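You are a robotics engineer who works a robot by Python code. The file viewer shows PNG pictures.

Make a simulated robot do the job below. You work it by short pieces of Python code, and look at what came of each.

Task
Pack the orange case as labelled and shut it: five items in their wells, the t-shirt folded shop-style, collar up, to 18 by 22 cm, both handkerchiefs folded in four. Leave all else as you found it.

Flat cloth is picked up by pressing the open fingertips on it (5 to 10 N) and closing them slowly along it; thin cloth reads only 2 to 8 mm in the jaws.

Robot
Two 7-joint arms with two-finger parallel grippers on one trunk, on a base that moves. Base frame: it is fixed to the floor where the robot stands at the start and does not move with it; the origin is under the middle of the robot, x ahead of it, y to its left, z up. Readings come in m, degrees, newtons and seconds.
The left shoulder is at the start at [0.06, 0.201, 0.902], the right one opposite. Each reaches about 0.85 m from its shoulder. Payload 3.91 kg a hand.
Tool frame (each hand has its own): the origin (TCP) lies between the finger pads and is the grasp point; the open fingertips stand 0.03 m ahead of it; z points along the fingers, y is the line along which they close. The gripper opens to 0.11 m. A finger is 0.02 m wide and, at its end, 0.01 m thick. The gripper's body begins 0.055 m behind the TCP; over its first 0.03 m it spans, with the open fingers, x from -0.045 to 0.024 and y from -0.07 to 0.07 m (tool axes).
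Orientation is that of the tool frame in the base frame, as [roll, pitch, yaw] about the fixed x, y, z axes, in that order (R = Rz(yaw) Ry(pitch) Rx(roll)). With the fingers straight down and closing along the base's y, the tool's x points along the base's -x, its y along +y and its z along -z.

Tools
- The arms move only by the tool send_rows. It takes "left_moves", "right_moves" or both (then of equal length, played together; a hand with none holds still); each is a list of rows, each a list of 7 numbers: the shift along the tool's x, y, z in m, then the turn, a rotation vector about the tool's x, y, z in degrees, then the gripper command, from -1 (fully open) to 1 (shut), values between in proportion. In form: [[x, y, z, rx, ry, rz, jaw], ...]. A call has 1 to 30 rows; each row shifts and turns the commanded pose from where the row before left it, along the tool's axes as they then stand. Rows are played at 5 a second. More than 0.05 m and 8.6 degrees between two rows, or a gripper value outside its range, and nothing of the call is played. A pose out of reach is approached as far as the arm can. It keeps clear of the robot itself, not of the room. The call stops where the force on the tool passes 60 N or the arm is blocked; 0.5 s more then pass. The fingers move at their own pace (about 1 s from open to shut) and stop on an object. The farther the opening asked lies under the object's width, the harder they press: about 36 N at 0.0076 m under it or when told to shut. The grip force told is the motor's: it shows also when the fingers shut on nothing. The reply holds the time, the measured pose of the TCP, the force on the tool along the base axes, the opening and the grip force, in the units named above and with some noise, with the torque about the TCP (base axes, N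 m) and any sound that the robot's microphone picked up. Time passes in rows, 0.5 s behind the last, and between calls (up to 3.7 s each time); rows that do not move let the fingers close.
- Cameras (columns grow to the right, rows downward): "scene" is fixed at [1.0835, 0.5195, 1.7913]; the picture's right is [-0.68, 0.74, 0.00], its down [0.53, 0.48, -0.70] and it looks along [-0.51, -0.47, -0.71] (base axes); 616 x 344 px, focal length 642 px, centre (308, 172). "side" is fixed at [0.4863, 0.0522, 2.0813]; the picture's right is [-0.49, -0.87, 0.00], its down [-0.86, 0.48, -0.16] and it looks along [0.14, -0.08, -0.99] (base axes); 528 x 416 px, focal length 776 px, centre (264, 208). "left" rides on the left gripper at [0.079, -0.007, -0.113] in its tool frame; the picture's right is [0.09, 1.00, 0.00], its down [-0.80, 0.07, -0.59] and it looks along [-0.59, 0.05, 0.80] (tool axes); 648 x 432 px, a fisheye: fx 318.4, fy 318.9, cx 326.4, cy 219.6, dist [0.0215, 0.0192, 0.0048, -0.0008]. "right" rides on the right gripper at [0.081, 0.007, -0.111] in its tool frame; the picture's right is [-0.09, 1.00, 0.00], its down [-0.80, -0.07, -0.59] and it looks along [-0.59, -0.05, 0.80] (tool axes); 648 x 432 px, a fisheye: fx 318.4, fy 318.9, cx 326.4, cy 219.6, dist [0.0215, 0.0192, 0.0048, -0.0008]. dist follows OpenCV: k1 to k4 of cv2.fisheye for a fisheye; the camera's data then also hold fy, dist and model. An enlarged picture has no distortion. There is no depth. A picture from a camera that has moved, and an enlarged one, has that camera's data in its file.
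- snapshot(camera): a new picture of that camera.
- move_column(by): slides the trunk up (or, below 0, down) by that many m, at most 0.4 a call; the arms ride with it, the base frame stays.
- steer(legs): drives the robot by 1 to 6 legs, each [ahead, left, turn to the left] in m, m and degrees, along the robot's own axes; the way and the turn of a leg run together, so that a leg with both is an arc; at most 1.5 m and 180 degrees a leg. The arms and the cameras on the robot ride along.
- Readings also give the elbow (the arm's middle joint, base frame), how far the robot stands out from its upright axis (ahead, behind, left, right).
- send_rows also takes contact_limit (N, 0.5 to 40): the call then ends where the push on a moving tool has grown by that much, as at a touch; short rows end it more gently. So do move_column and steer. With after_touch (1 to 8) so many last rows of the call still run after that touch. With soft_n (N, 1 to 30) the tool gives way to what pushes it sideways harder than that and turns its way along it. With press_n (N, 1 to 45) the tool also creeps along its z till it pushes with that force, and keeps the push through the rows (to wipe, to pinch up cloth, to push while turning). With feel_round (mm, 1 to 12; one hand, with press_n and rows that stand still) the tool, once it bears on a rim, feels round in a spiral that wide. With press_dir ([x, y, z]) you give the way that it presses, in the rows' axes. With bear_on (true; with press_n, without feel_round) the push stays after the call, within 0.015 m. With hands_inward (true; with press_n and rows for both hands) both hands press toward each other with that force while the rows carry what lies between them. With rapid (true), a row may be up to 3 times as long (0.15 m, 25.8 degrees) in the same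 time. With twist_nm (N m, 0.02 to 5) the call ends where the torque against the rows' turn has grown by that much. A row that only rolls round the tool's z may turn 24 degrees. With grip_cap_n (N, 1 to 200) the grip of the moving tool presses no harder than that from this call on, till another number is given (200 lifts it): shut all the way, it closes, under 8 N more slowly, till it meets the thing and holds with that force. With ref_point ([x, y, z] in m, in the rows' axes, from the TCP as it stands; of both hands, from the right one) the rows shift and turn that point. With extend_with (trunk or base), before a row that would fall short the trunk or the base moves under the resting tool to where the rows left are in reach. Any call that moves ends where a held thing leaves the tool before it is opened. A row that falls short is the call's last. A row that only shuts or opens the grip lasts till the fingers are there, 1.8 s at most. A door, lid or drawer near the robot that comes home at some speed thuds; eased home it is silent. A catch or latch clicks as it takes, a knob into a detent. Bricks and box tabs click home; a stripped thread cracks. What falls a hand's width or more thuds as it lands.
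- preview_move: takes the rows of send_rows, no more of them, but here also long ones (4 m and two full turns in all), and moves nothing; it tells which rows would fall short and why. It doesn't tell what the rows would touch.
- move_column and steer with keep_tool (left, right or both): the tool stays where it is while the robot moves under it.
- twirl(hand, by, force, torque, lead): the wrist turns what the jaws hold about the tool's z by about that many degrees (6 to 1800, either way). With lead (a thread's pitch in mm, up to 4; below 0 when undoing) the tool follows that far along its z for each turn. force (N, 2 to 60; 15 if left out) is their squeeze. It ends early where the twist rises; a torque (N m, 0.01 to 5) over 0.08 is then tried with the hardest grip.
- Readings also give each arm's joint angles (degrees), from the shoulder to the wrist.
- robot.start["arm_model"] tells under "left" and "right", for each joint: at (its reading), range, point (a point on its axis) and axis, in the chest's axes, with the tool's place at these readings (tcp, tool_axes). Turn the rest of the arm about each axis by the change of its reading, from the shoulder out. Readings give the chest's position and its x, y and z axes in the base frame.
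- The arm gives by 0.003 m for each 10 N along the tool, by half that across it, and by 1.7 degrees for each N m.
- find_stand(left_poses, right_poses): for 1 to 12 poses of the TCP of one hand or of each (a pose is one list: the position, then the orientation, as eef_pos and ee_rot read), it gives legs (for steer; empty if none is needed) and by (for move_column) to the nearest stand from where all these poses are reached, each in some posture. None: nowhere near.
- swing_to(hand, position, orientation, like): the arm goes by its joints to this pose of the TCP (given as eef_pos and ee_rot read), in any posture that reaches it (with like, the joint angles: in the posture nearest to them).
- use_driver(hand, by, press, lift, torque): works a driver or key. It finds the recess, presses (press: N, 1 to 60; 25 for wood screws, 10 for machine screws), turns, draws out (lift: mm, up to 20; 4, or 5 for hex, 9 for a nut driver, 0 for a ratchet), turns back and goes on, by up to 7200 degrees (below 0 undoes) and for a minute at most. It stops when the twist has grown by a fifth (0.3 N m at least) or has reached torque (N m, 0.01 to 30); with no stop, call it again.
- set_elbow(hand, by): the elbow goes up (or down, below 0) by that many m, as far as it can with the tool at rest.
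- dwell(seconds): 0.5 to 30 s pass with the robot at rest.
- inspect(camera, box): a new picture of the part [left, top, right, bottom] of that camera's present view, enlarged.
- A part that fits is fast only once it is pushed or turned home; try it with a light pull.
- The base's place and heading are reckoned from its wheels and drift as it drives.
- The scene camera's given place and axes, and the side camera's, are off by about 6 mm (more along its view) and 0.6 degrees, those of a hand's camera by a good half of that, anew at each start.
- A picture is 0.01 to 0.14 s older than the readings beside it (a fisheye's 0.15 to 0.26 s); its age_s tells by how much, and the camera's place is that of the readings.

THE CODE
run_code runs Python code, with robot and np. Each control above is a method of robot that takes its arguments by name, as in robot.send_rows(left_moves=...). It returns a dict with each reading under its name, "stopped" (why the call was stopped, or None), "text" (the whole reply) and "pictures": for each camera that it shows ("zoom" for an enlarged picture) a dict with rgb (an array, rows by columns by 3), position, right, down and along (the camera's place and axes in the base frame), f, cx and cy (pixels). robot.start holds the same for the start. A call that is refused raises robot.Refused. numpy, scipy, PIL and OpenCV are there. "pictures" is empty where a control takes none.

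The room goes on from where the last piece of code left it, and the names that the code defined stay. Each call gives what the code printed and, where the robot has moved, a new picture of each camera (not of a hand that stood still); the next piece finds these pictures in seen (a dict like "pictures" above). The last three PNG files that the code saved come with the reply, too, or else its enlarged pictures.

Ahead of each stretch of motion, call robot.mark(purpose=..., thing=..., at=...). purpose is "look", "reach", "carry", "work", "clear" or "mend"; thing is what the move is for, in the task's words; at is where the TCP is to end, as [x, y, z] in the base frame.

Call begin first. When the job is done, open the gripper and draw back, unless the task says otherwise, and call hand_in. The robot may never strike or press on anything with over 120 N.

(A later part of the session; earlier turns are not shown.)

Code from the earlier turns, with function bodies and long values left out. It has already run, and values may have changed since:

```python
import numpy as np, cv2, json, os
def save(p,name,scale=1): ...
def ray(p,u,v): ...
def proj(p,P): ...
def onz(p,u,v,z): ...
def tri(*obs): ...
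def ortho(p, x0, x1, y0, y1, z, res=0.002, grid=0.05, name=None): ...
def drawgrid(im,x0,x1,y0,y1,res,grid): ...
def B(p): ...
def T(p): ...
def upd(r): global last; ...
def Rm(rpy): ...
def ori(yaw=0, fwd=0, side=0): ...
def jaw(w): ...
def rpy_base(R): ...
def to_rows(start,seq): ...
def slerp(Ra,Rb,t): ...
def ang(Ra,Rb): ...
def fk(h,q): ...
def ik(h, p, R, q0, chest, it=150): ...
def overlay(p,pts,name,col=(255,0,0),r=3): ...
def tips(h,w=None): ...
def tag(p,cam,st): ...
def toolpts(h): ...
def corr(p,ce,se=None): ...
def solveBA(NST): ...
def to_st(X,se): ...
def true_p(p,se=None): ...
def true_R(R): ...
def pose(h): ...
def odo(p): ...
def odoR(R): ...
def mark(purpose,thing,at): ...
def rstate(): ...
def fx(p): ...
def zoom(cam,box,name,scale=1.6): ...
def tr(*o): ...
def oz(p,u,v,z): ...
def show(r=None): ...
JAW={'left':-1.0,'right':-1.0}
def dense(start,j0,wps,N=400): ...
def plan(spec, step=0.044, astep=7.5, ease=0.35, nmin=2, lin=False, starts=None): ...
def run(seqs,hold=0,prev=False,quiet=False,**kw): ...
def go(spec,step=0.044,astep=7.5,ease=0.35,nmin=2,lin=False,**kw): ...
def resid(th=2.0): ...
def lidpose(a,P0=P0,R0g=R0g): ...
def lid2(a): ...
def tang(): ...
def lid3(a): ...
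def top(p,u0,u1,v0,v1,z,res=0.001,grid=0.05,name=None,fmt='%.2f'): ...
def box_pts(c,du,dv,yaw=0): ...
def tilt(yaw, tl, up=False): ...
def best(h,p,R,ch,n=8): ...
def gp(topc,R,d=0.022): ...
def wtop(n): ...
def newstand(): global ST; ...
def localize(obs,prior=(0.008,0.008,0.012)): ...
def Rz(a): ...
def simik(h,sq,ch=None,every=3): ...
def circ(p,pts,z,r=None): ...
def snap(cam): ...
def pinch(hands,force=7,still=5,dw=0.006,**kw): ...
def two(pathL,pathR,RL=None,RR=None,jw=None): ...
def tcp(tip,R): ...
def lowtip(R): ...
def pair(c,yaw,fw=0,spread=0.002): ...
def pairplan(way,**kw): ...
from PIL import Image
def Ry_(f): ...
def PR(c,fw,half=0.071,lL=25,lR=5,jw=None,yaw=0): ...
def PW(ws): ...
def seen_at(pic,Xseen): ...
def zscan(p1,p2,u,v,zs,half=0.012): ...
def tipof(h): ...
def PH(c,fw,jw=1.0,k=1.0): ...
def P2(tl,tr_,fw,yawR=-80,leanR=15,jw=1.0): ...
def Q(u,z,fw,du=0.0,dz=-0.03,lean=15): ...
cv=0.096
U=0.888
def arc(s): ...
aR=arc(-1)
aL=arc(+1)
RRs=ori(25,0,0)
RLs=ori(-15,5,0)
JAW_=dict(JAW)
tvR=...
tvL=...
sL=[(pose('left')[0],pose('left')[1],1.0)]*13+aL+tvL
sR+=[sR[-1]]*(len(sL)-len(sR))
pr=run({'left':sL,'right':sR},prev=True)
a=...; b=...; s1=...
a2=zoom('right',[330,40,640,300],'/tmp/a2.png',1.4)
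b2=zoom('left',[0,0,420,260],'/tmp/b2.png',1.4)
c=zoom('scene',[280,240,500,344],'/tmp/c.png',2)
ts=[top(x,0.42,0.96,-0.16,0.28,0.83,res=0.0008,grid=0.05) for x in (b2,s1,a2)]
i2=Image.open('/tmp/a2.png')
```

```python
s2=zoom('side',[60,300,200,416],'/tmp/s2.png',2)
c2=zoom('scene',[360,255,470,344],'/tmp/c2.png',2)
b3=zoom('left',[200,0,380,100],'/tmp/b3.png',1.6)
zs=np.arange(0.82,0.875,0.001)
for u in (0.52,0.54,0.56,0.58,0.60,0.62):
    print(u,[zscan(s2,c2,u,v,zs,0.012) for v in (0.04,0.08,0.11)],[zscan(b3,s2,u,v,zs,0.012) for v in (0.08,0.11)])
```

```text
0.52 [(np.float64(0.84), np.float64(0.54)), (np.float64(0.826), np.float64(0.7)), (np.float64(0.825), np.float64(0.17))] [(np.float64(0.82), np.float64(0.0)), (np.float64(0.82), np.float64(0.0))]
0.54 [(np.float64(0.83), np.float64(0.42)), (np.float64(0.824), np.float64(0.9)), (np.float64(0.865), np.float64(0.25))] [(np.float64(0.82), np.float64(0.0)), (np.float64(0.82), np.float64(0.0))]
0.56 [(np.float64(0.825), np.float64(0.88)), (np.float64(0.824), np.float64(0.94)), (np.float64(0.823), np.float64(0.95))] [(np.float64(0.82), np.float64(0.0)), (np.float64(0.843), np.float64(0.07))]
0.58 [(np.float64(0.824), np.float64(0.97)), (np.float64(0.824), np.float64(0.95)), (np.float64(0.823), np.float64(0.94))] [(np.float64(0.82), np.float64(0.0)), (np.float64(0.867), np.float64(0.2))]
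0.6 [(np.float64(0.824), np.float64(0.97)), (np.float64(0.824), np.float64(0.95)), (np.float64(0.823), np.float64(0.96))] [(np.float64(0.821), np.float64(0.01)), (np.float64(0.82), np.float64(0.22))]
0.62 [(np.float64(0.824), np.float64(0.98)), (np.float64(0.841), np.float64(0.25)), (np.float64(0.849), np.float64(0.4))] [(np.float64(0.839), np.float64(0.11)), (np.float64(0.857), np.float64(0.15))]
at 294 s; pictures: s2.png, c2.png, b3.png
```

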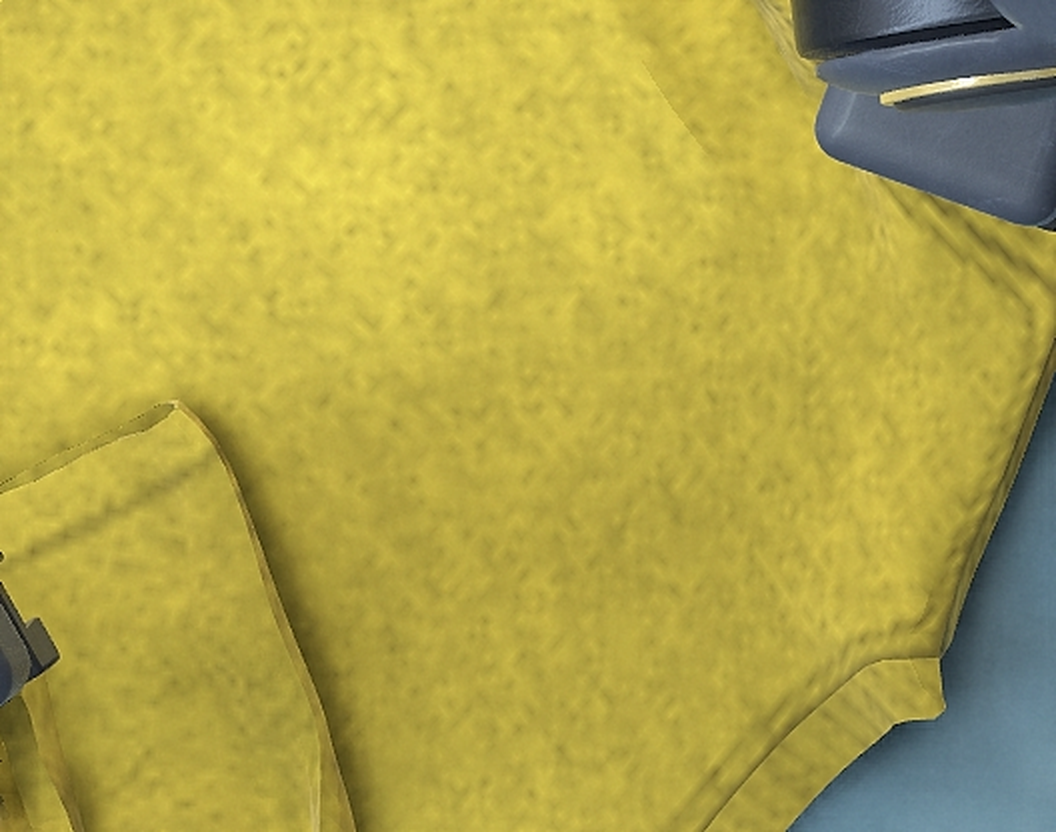

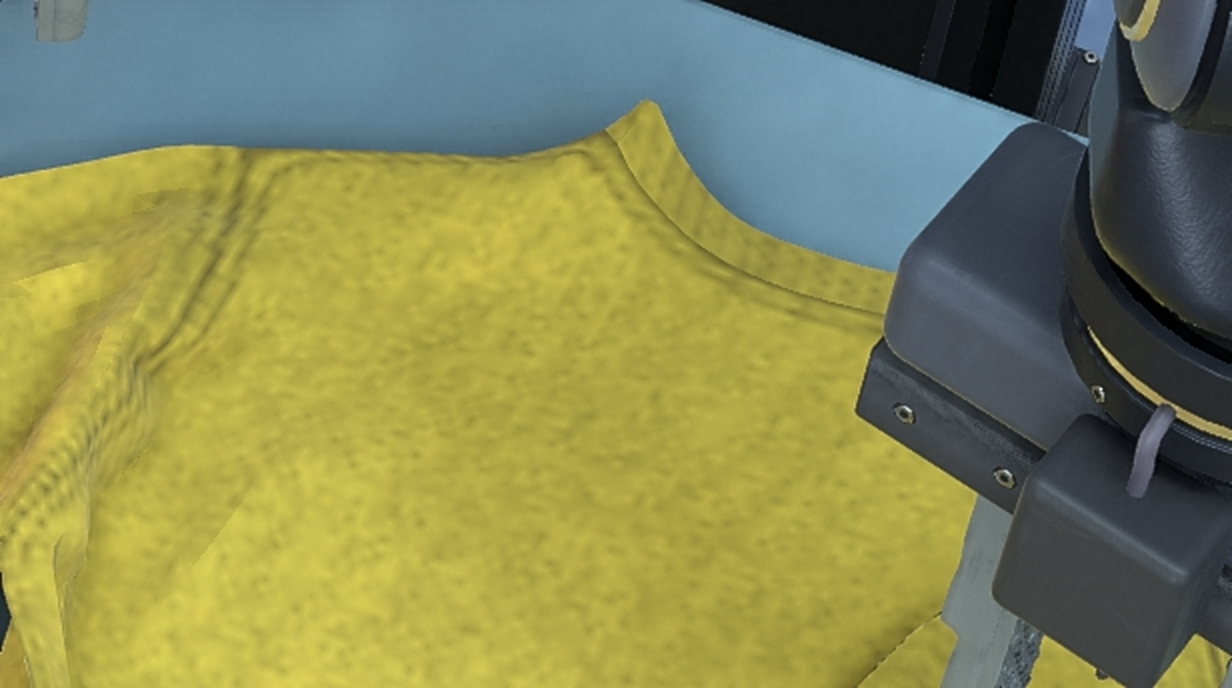

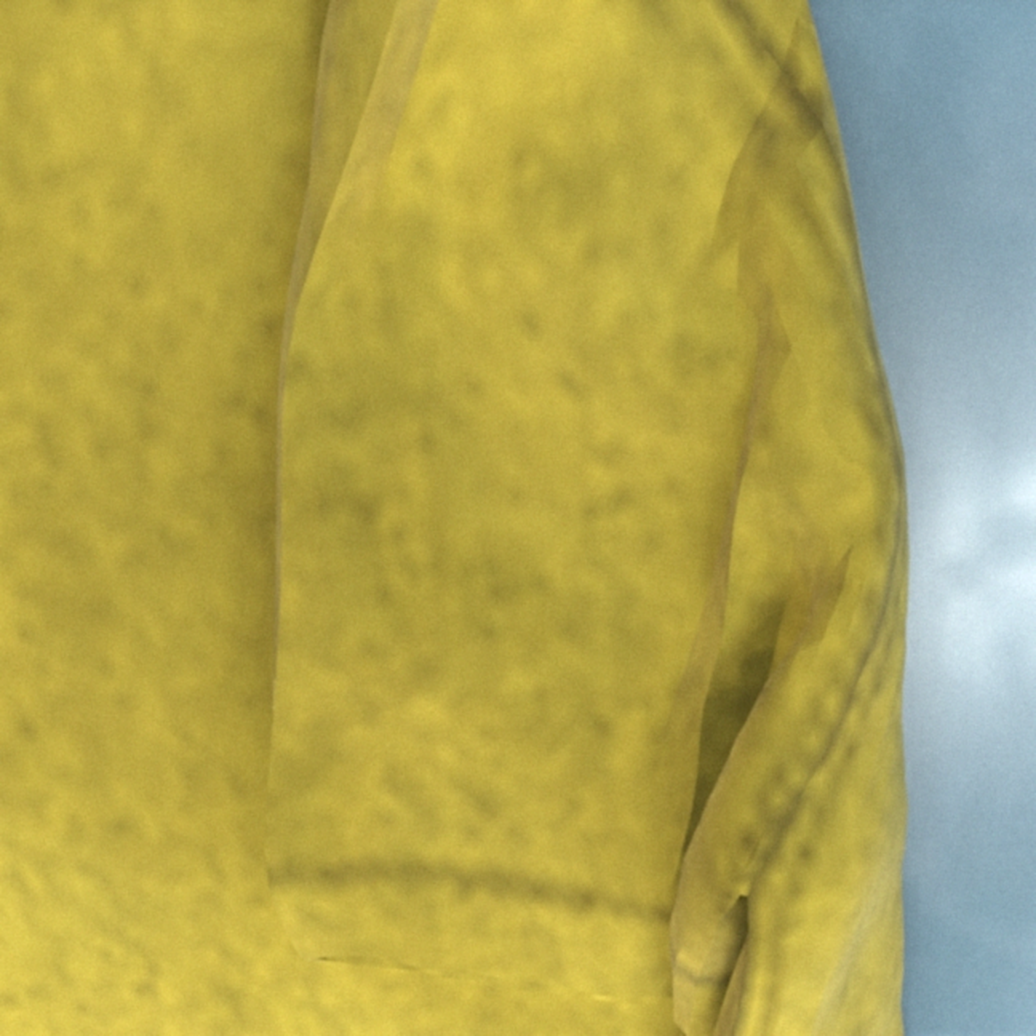

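```python
ts=[top(b,0.50,0.72,0.06,0.24,0.832,res=0.0004,grid=0.02),top(s1,0.50,0.72,0.06,0.24,0.832,res=0.0004,grid=0.02),top(a,0.50,0.72,-0.15,0.03,0.834,res=0.0004,grid=0.02),top(c,0.50,0.72,-0.15,0.03,0.834,res=0.0004,grid=0.02)]
Image.fromarray(np.hstack(ts)).save('/tmp/t.png')
```

```text
at 294 s; pictures: t.png
```

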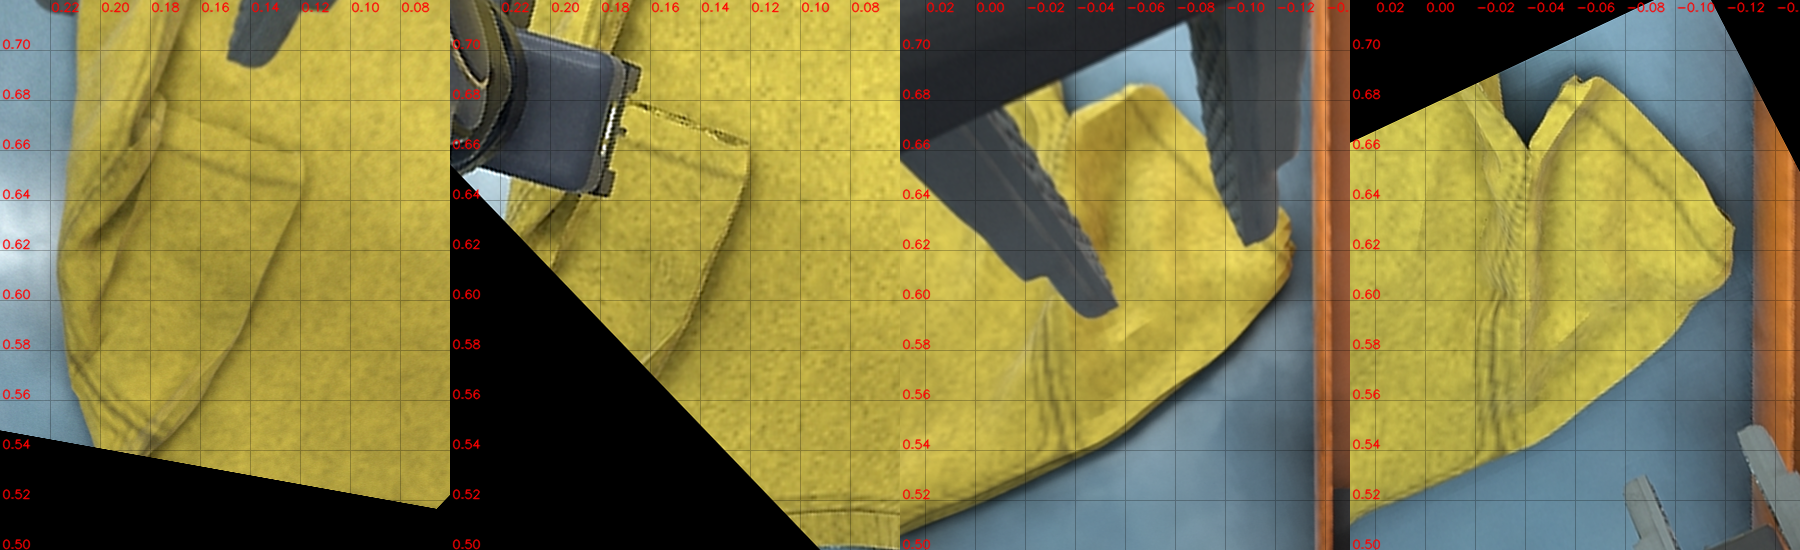

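```python
Rg=ori(-17,0,0); tg=np.array([0.6445,0.131,0.8252])
mark('work','t-shirt',tcp(tg,Rg))
sq=plan({'left':[(tcp(tg+[0,0.003,0.03],Rg),Rg,jaw(0.028)),(tcp(tg,Rg),Rg,jaw(0.028))]})
sq['left']+=[(tcp(tg,Rg),Rg,jaw(x)) for x in (0.028,0.021,0.014,0.007,0.0)]+[(tcp(tg,Rg),Rg,1.0)]*2
r=run(sq)
b=zoom('left',[220,40,440,240],'/tmp/b.png',1.2)
```

```text
| left joints allow a turn about the tool's z of: [220.0, -230.0]
left p [0.6445 0.1307 0.855 ] z [-0.006  0.004 -1.   ] y [0.291 0.957 0.002] w 0.0024 gf 36.2 F [-0.1  0.   0.8] el [0.51 0.1  1.34] q [-37.3, 66.2, -36.9, 103.3, 32.9, 26.9, -29.7]
right p [ 0.5852 -0.0908  0.9404] z [-0.005 -0.001 -1.   ] y [-0.424  0.906  0.002] w 0.035 gf 0.1 F [ 0.2  0.4 -0.5] el [ 0.48 -0.23  1.4 ] q [-9.7, 39.8, 5.1, 118.6, -42.8, 34.6, 27.2]
robot [0.2044 0.0247 1.1473 0.1674] t 296.8 [-0.591, -0.001]
at 297 s; pictures: scene, left, side, b.png
```

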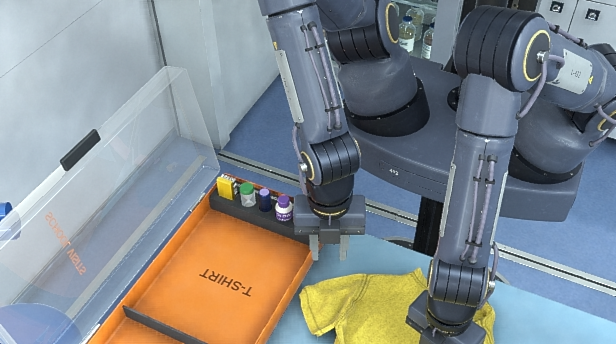

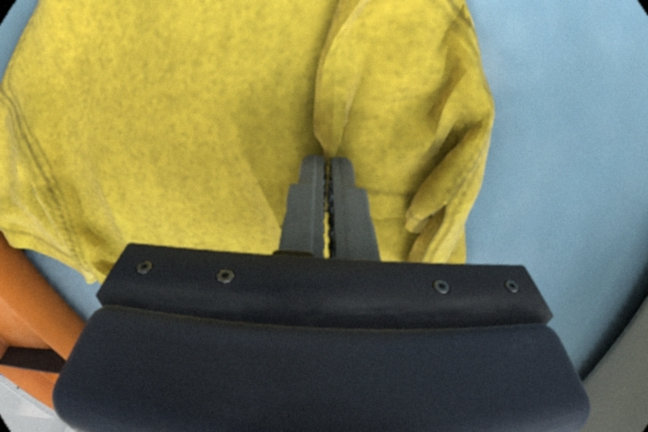

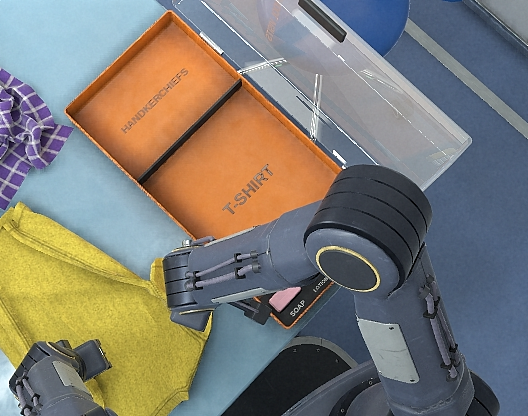

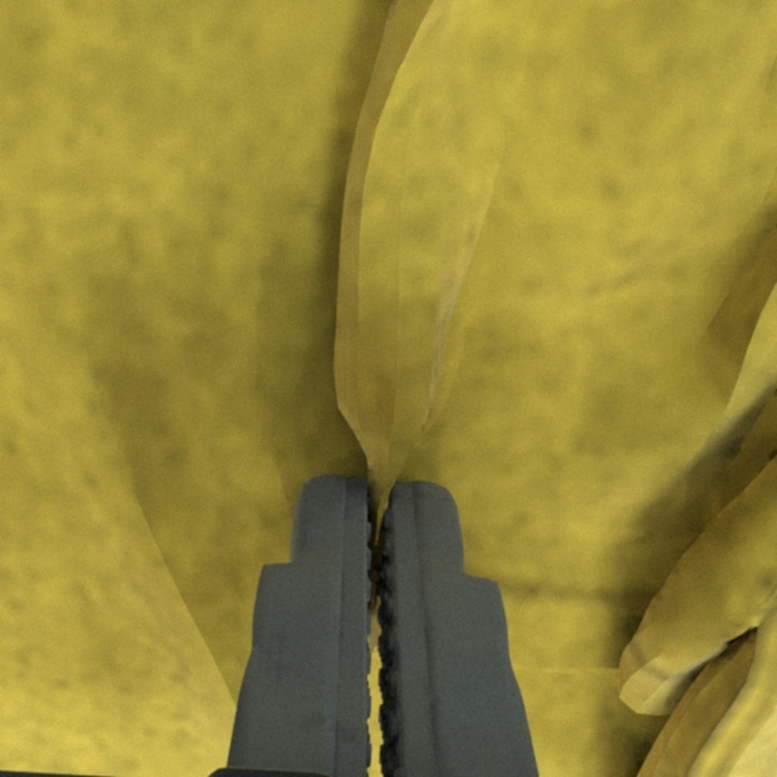

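```python
Ra=ori(-25,0,-3); Rb=ori(-46,0,-12)
te=np.array([0.616,0.060,0.833])
mark('work','t-shirt',tcp(te,Rb))
spec={'left':[(tcp((0.643,0.125,0.843),Rg),Rg,1.0),(tcp((0.632,0.098,0.848),ori(-31,0,-6)),ori(-31,0,-6),1.0),(tcp(te,Rb),Rb,1.0)]}
pr=go(spec,step=0.022,prev=True)
if 'every row' in pr['text']:
    r=go(spec,step=0.022,hold=1)
    s1=zoom('side',[0,166,304,416],'/tmp/s.png',2)
    b=zoom('left',[150,0,620,260],'/tmp/b.png',1.4)
    c=zoom('scene',[280,240,520,344],'/tmp/c.png',2)
    ts=[top(x,0.44,0.94,-0.14,0.26,0.832,res=0.0008,grid=0.02) for x in (b,s1,c)]
    Image.fromarray(np.hstack(ts)).save('/tmp/t.png')
```

```text
7 rows; every row is in reach
  | left joints allow a turn about the tool's z of: [200.0, -260.0]
left p [0.6161 0.0661 0.8626] z [ 0.002 -0.21  -0.978] y [ 0.719  0.68  -0.144] w 0.0024 gf 36.2 F [ 0.4 -0.2  0. ] el [0.52 0.16 1.36] q [-27.7, 59.1, -17.9, 108.5, 26.3, 17.7, -53.6]
right p [ 0.5851 -0.0906  0.9404] z [-0.005 -0.001 -1.   ] y [-0.424  0.906  0.002] w 0.035 gf 0.0 F [-0.1 -0.1 -0.8] el [ 0.48 -0.23  1.4 ] q [-9.7, 39.8, 5.1, 118.6, -42.8, 34.6, 27.2]
robot [0.2044 0.0247 1.1472 0.1674] t 298.7 [-0.591, -0.001]
at 299 s; pictures: scene, left, side, b.png, c.png, t.png
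```

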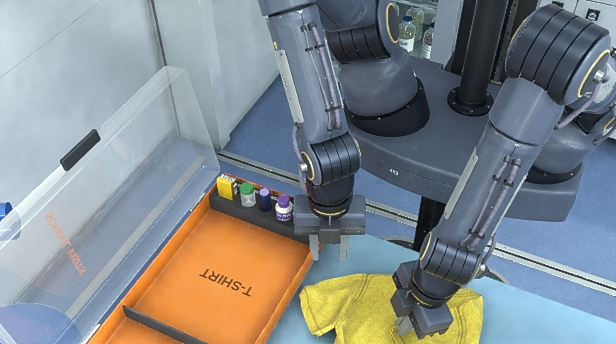

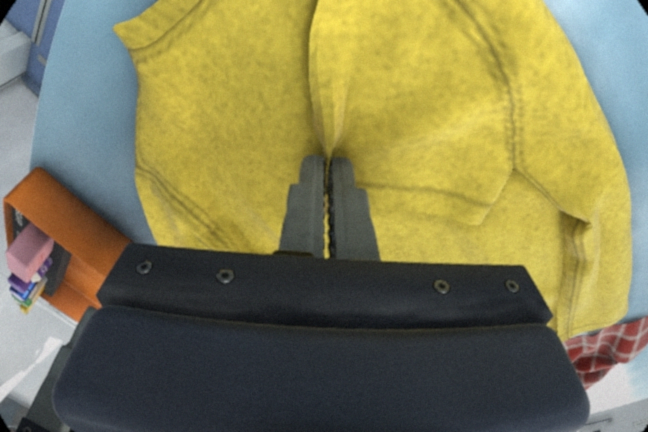

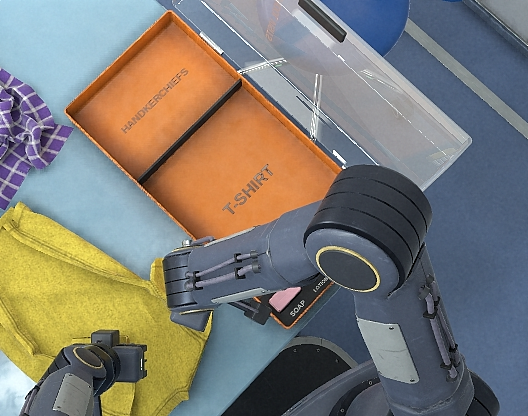

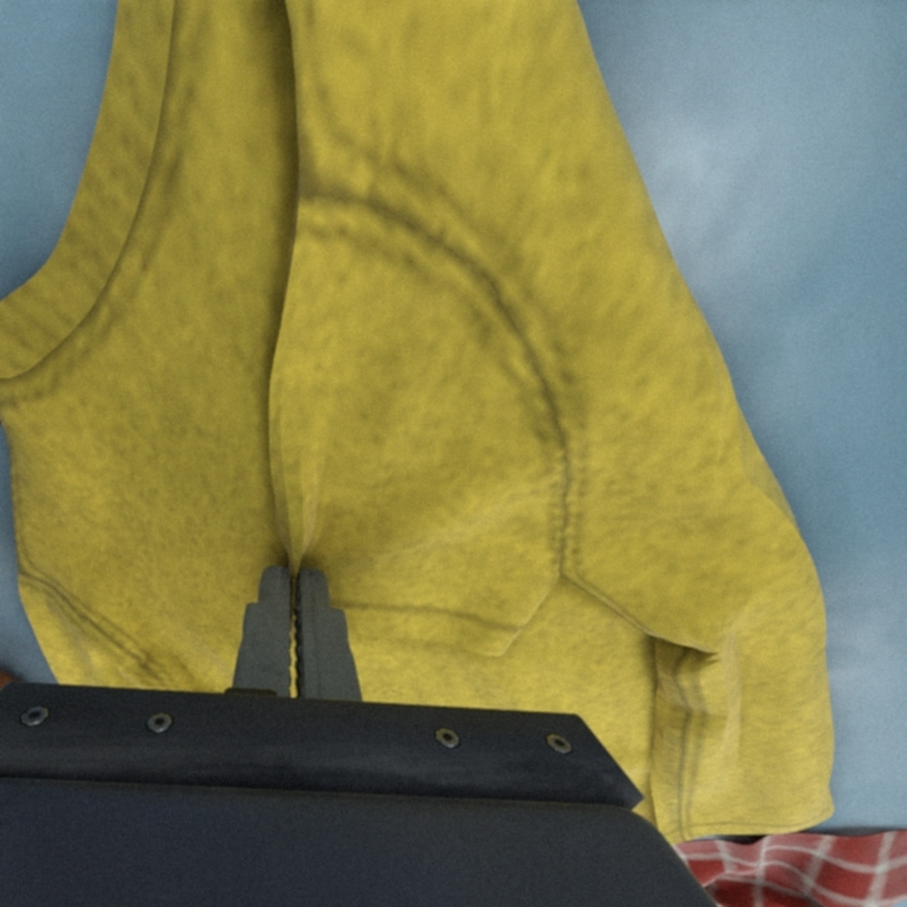

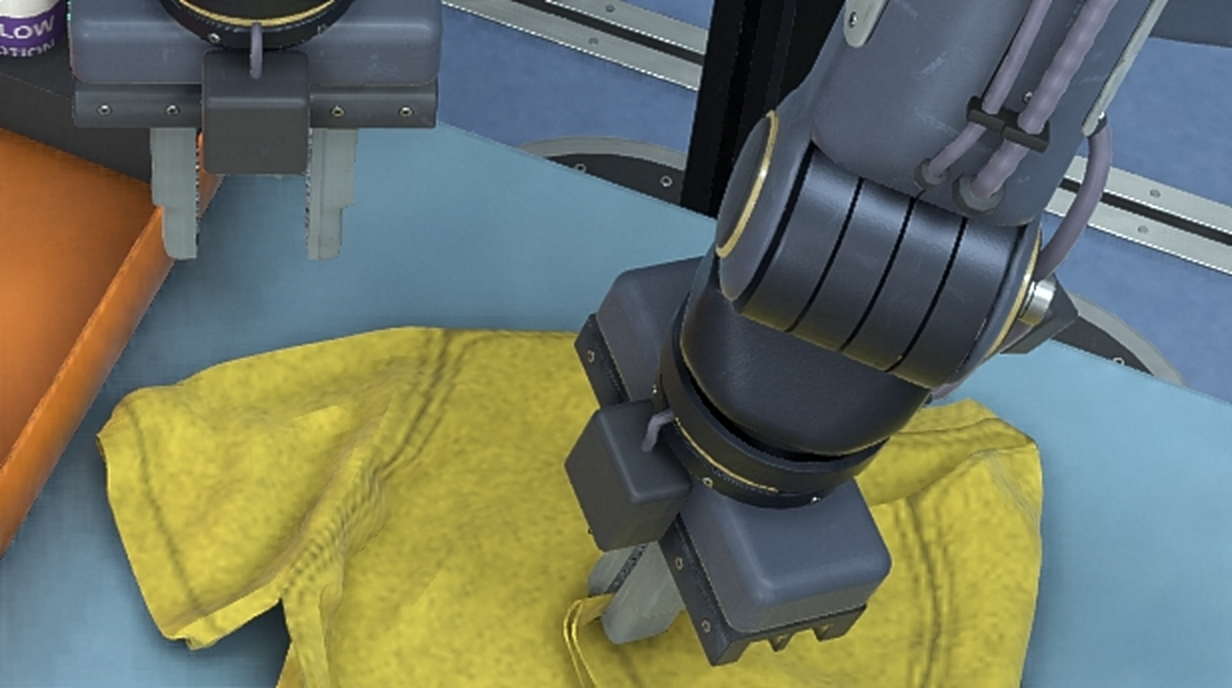

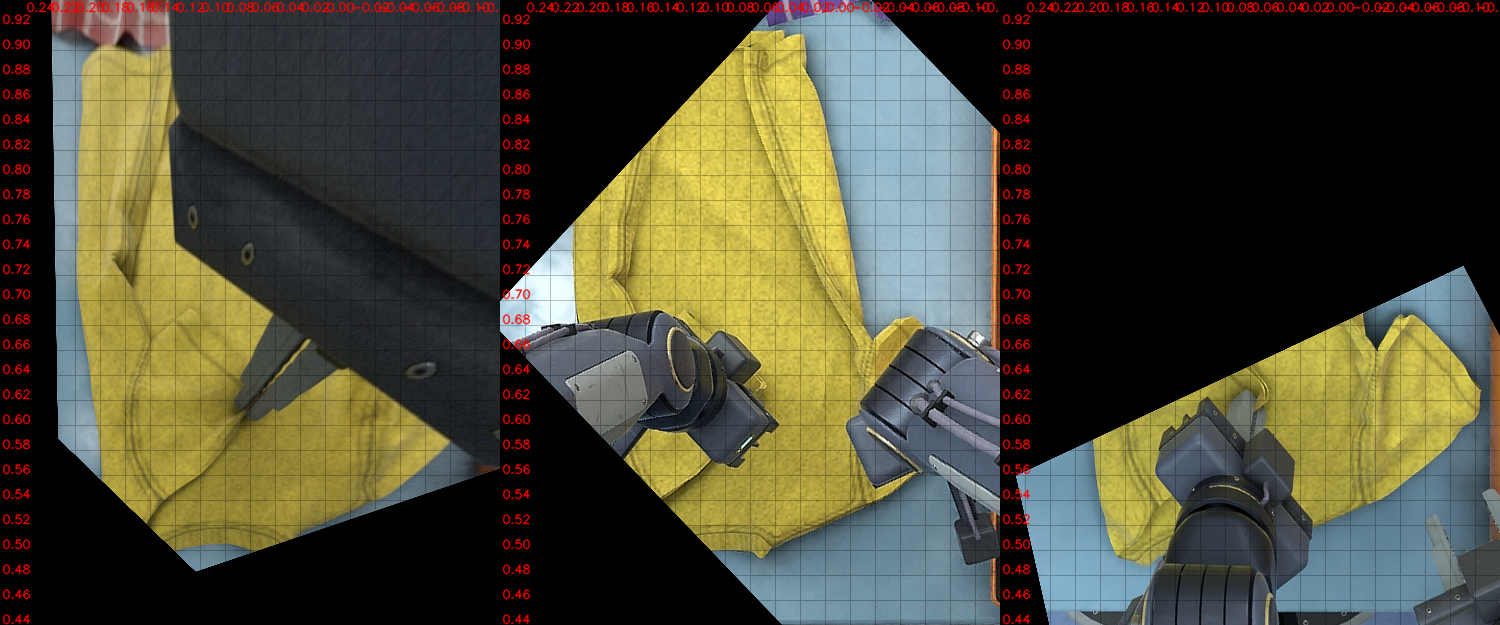

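```python
Rb2=ori(-58,0,-12); te=np.array([0.603,0.052,0.833])
r=go({'left':[(tcp(te,Rb2),Rb2,1.0)]},step=0.012,hold=1)
s1=zoom('side',[0,166,304,416],'/tmp/s.png',2)
b=zoom('left',[200,0,648,280],'/tmp/b.png',1.4)
c=zoom('scene',[280,240,520,344],'/tmp/c.png',2)
ts=[top(x,0.44,0.94,-0.06,0.24,0.832,res=0.0006,grid=0.02) for x in (b,s1,c)]
Image.fromarray(np.hstack(ts)).save('/tmp/t.png')
```

```text
| left joints allow a turn about the tool's z of: [190.0, -270.0]
left p [0.6025 0.0589 0.8617] z [-0.001 -0.21  -0.978] y [ 0.846  0.521 -0.113] w 0.0024 gf 36.0 F [ 0.3 -0.1 -0.2] el [0.52 0.16 1.36] q [-27.4, 58.7, -15.2, 110.6, 21.5, 15.2, -59.9]
right p [ 0.5852 -0.0907  0.9404] z [-0.005 -0.001 -1.   ] y [-0.424  0.906  0.002] w 0.035 gf 0.0 F [-0.1 -0.2 -0.8] el [ 0.48 -0.23  1.4 ] q [-9.7, 39.9, 5.1, 118.6, -42.8, 34.6, 27.2]
robot [0.2045 0.0247 1.1472 0.1674] t 299.6 [-0.591, -0.001]
at 300 s; pictures: scene, left, side, b.png, c.png, t.png
```

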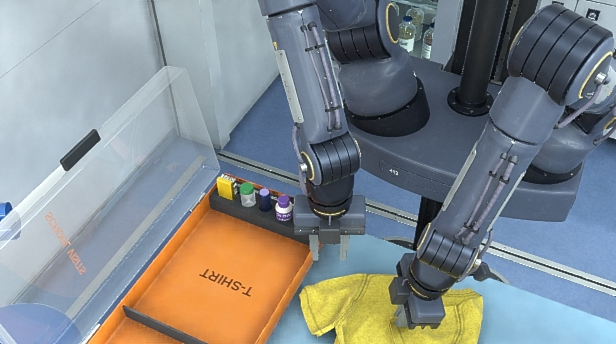

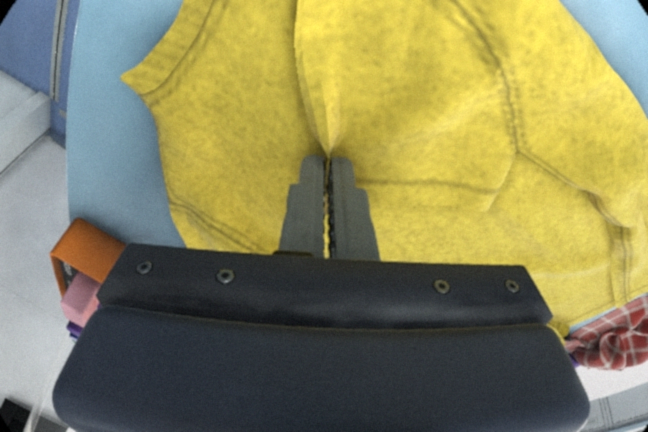

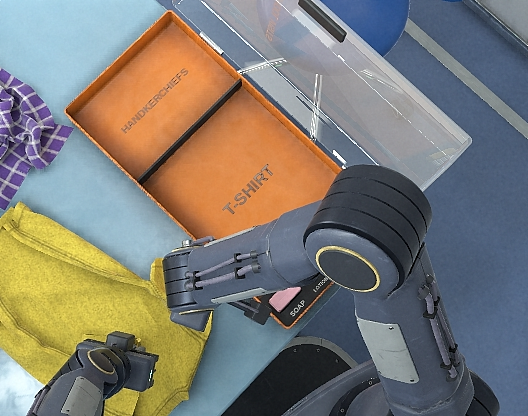

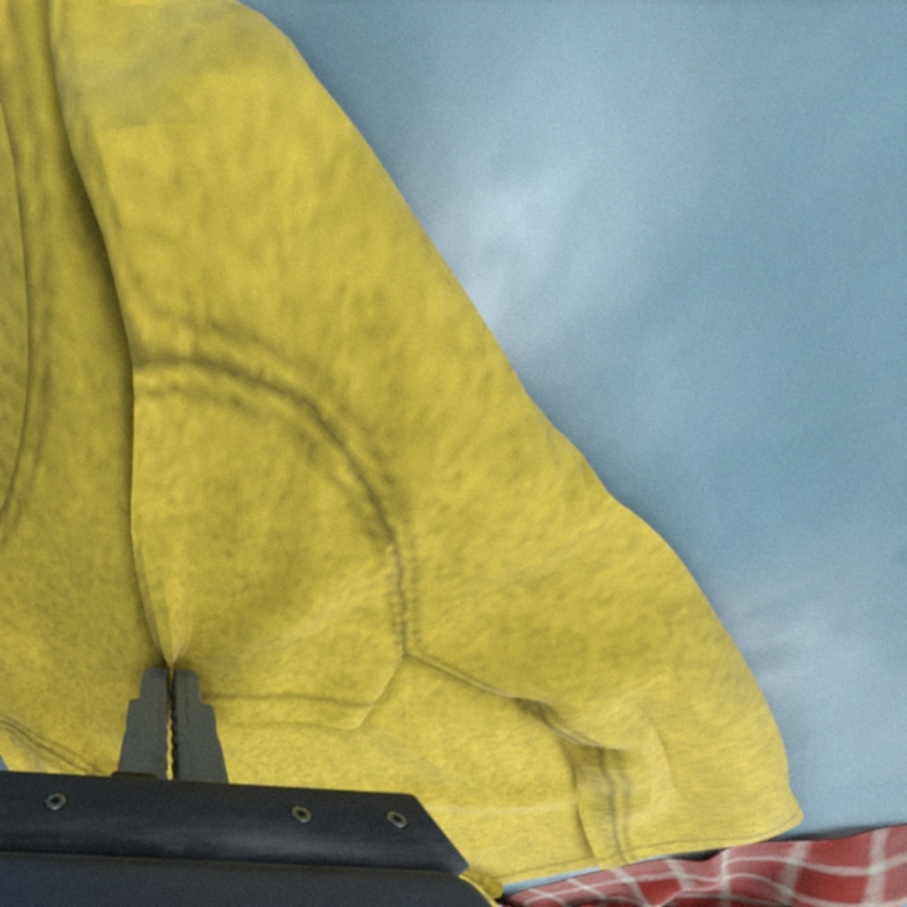

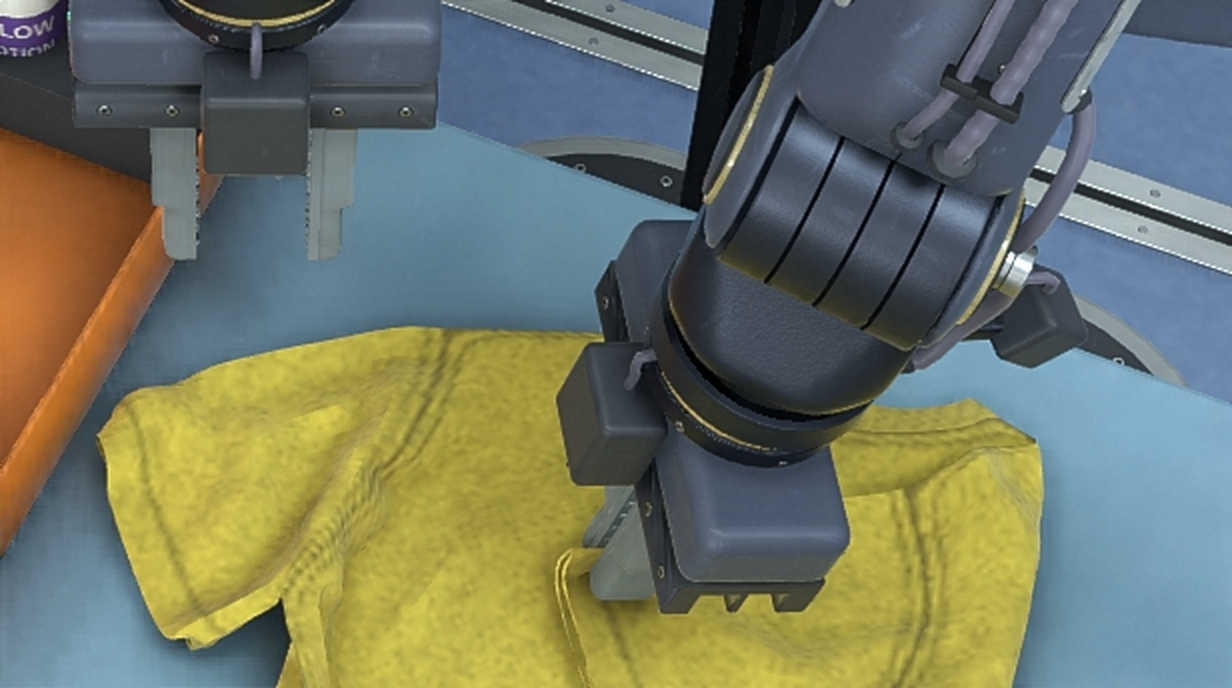

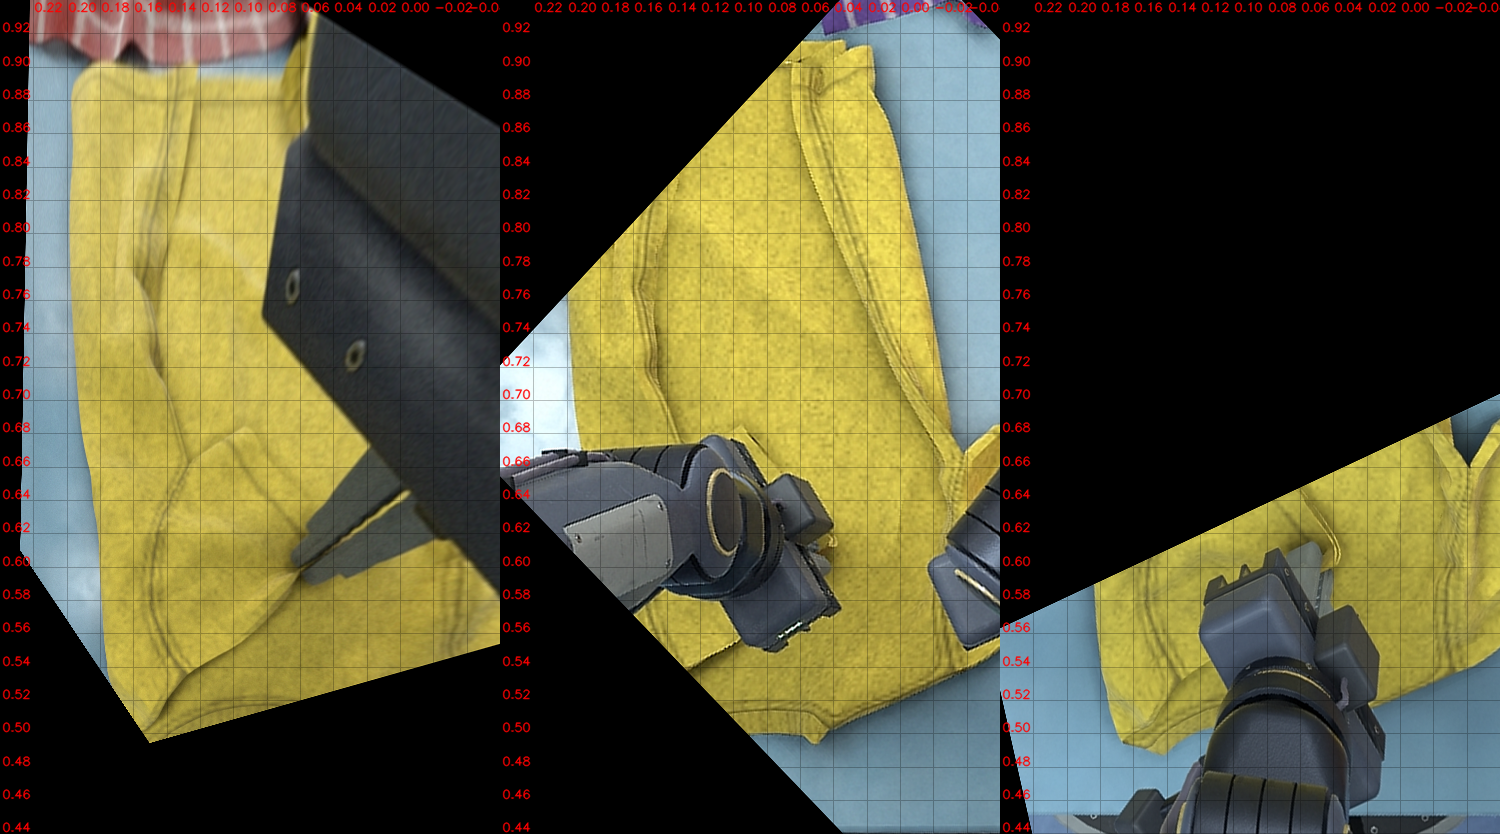

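```python
pl,Rl=pose('left'); pr_,Rr=pose('right')
RW=ori(-80,0,-25); pW=np.array([0.53,0.27,0.95])
Rg=ori(-47,0,0); tg=np.array([0.588,-0.0915,0.8238])
mark('reach','t-shirt',tcp(tg,Rg))
preL=[(pl+[0,0,-0.003],Rl,jaw(0.012)),(pl+[0,0,-0.003],Rl,jaw(0.024)),(pl+[0,0.002,0.008],Rl,jaw(0.026))]
J=dict(JAW); JAW['left']=jaw(0.026)
sq=plan({'left':[(pl+[-0.005,0.025,0.055],Rl,jaw(0.028)),((0.56,0.19,0.95),ori(-72,0,-20),jaw(0.03)),(pW,RW,jaw(0.032)),(pW,RW,jaw(0.032))],
         'right':[(pr_,ori(15,0,0),jaw(0.034)),((0.587,-0.091,0.92),ori(-22,0,0),jaw(0.032)),(tcp(tg+[0,0,0.03],Rg),Rg,jaw(0.03)),(tcp(tg,Rg),Rg,jaw(0.03))]},starts={'left':preL[-1][:2],'right':(pr_,Rr)})
JAW.update(J)
sq['left']=preL+sq['left']; sq['right']=[(pr_,Rr,JAW['right'])]*3+sq['right']
ext=[(tcp(tg,Rg),Rg,jaw(x)) for x in (0.03,0.022,0.015,0.008,0.0)]+[(tcp(tg,Rg),Rg,1.0)]*2
sq['right']+=ext; sq['left']+=[sq['left'][-1]]*len(ext)
pr=run(sq,prev=True)
if 'every row' in pr['text']:
    r=run(sq)
    a=zoom('right',[220,40,440,240],'/tmp/a.png',1.2)
```

```text
22 rows; every row is in reach
  | left joints allow a turn about the tool's z of: [130.0, -340.0]
  | right joints allow a turn about the tool's z of: [170.0, -290.0]
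left p [0.5301 0.269  0.9496] z [-0.002 -0.418 -0.908] y [ 0.985  0.158 -0.075] w 0.0311 gf 0.1 F [ 0.6 -0.3  0. ] el [0.4  0.38 1.42] q [19.7, 25.0, -5.6, 126.0, 12.6, 31.8, -115.9]
right p [ 0.5891 -0.0908  0.8539] z [ 0.001 -0.004 -1.   ] y [ 0.731  0.683 -0.002] w 0.0021 gf 20.0 F [ 0.2 -0.1 -0.3] el [ 0.52 -0.14  1.36] q [-22.8, 56.1, -16.6, 115.7, -24.0, 15.0, 83.4]
robot [0.2041 0.0258 1.1467 0.1674] t 311.5 [-0.591, -0.001]
at 311 s; pictures: scene, right, left, side, a.png
```

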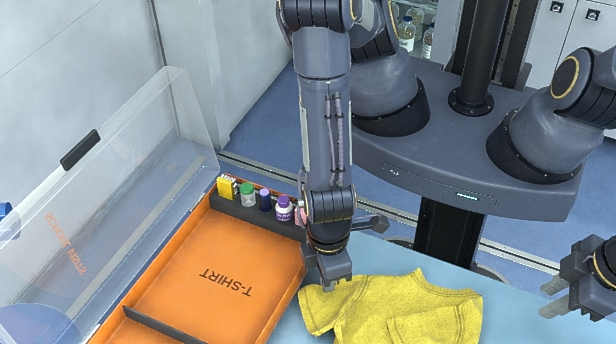

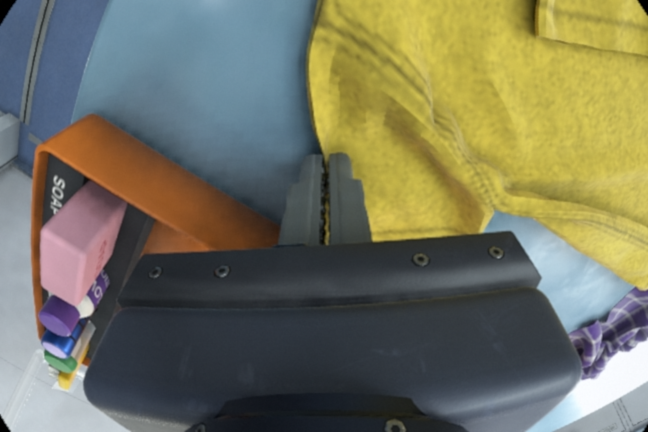

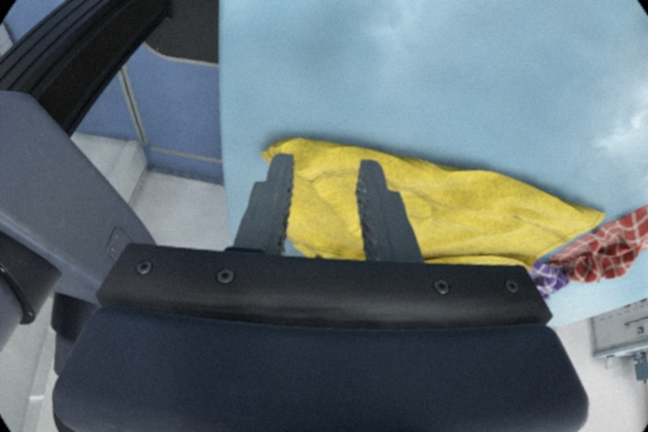

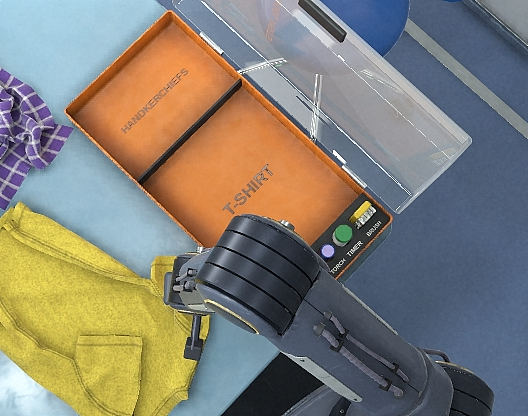

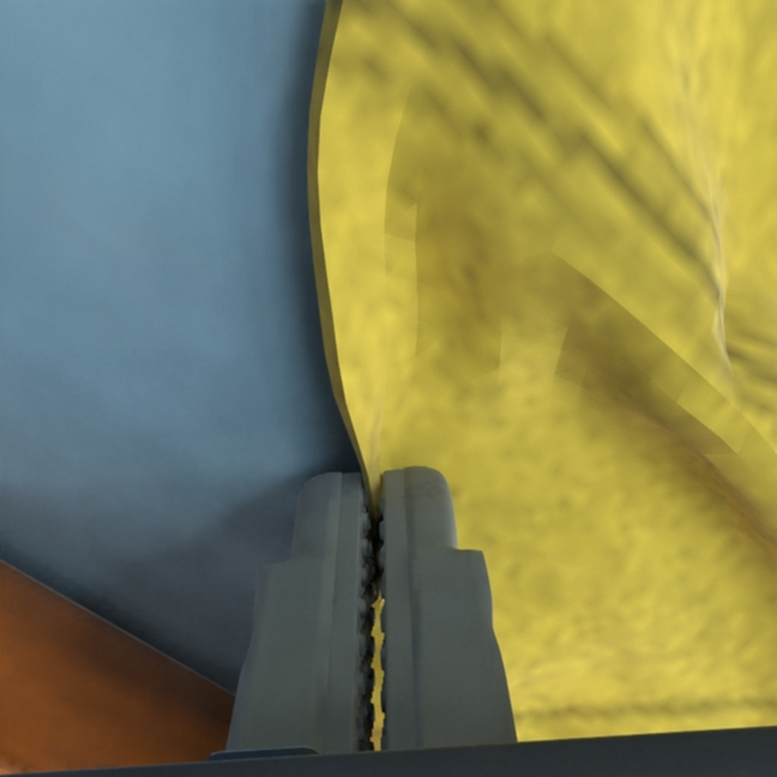

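```python
way=[((0.589,-0.083,0.858),-42),((0.587,-0.055,0.895),-26),((0.585,-0.01,0.915),-2),((0.583,0.045,0.908),24),((0.582,0.088,0.882),42),((0.582,0.108,0.85),50),((0.583,0.110,0.837),51)]
spec={'right':[(tcp(t,ori(y)),ori(y),1.0) for t,y in way]}
mark('work','t-shirt',spec['right'][-1][0])
pr=go(spec,step=0.024,astep=7.5,prev=True)
if 'every row' in pr['text']:
    r=go(spec,step=0.024,hold=1)
    s1=zoom('side',[0,166,304,416],'/tmp/s.png',2)
    a=zoom('right',[0,0,448,280],'/tmp/a.png',1.4)
    b=zoom('left',[240,60,630,300],'/tmp/b.png',1.4)
    c=zoom('scene',[280,240,520,344],'/tmp/c.png',2)
    ts=[top(x,0.44,0.94,-0.04,0.24,0.832,res=0.0007,grid=0.02) for x in (b,s1,a,c)]
    Image.fromarray(np.hstack(ts)).save('/tmp/t.png')
```

```text
17 rows; every row is in reach
  | right joints allow a turn about the tool's z of: [230.0, -210.0]
left p [0.5301 0.2694 0.9499] z [-0.002 -0.418 -0.908] y [ 0.985  0.158 -0.075] w 0.0311 gf 0.1 F [ 0.6 -0.7  0. ] el [0.4  0.38 1.42] q [18.6, 25.1, -7.0, 126.0, 13.6, 31.8, -116.9]
right p [0.5824 0.1092 0.8665] z [-0.002  0.004 -1.   ] y [-0.778  0.628  0.003] w 0.0021 gf 20.4 F [ 0.2  0.2 -0.3] el [ 0.54 -0.08  1.32] q [-28.1, 67.8, 11.4, 96.7, -47.6, 37.8, 26.3]
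robot [0.2042 0.0263 1.1473 0.1674] t 315.3 [-0.591, -0.001]
at 315 s; pictures: scene, right, side, b.png, c.png, t.png
```

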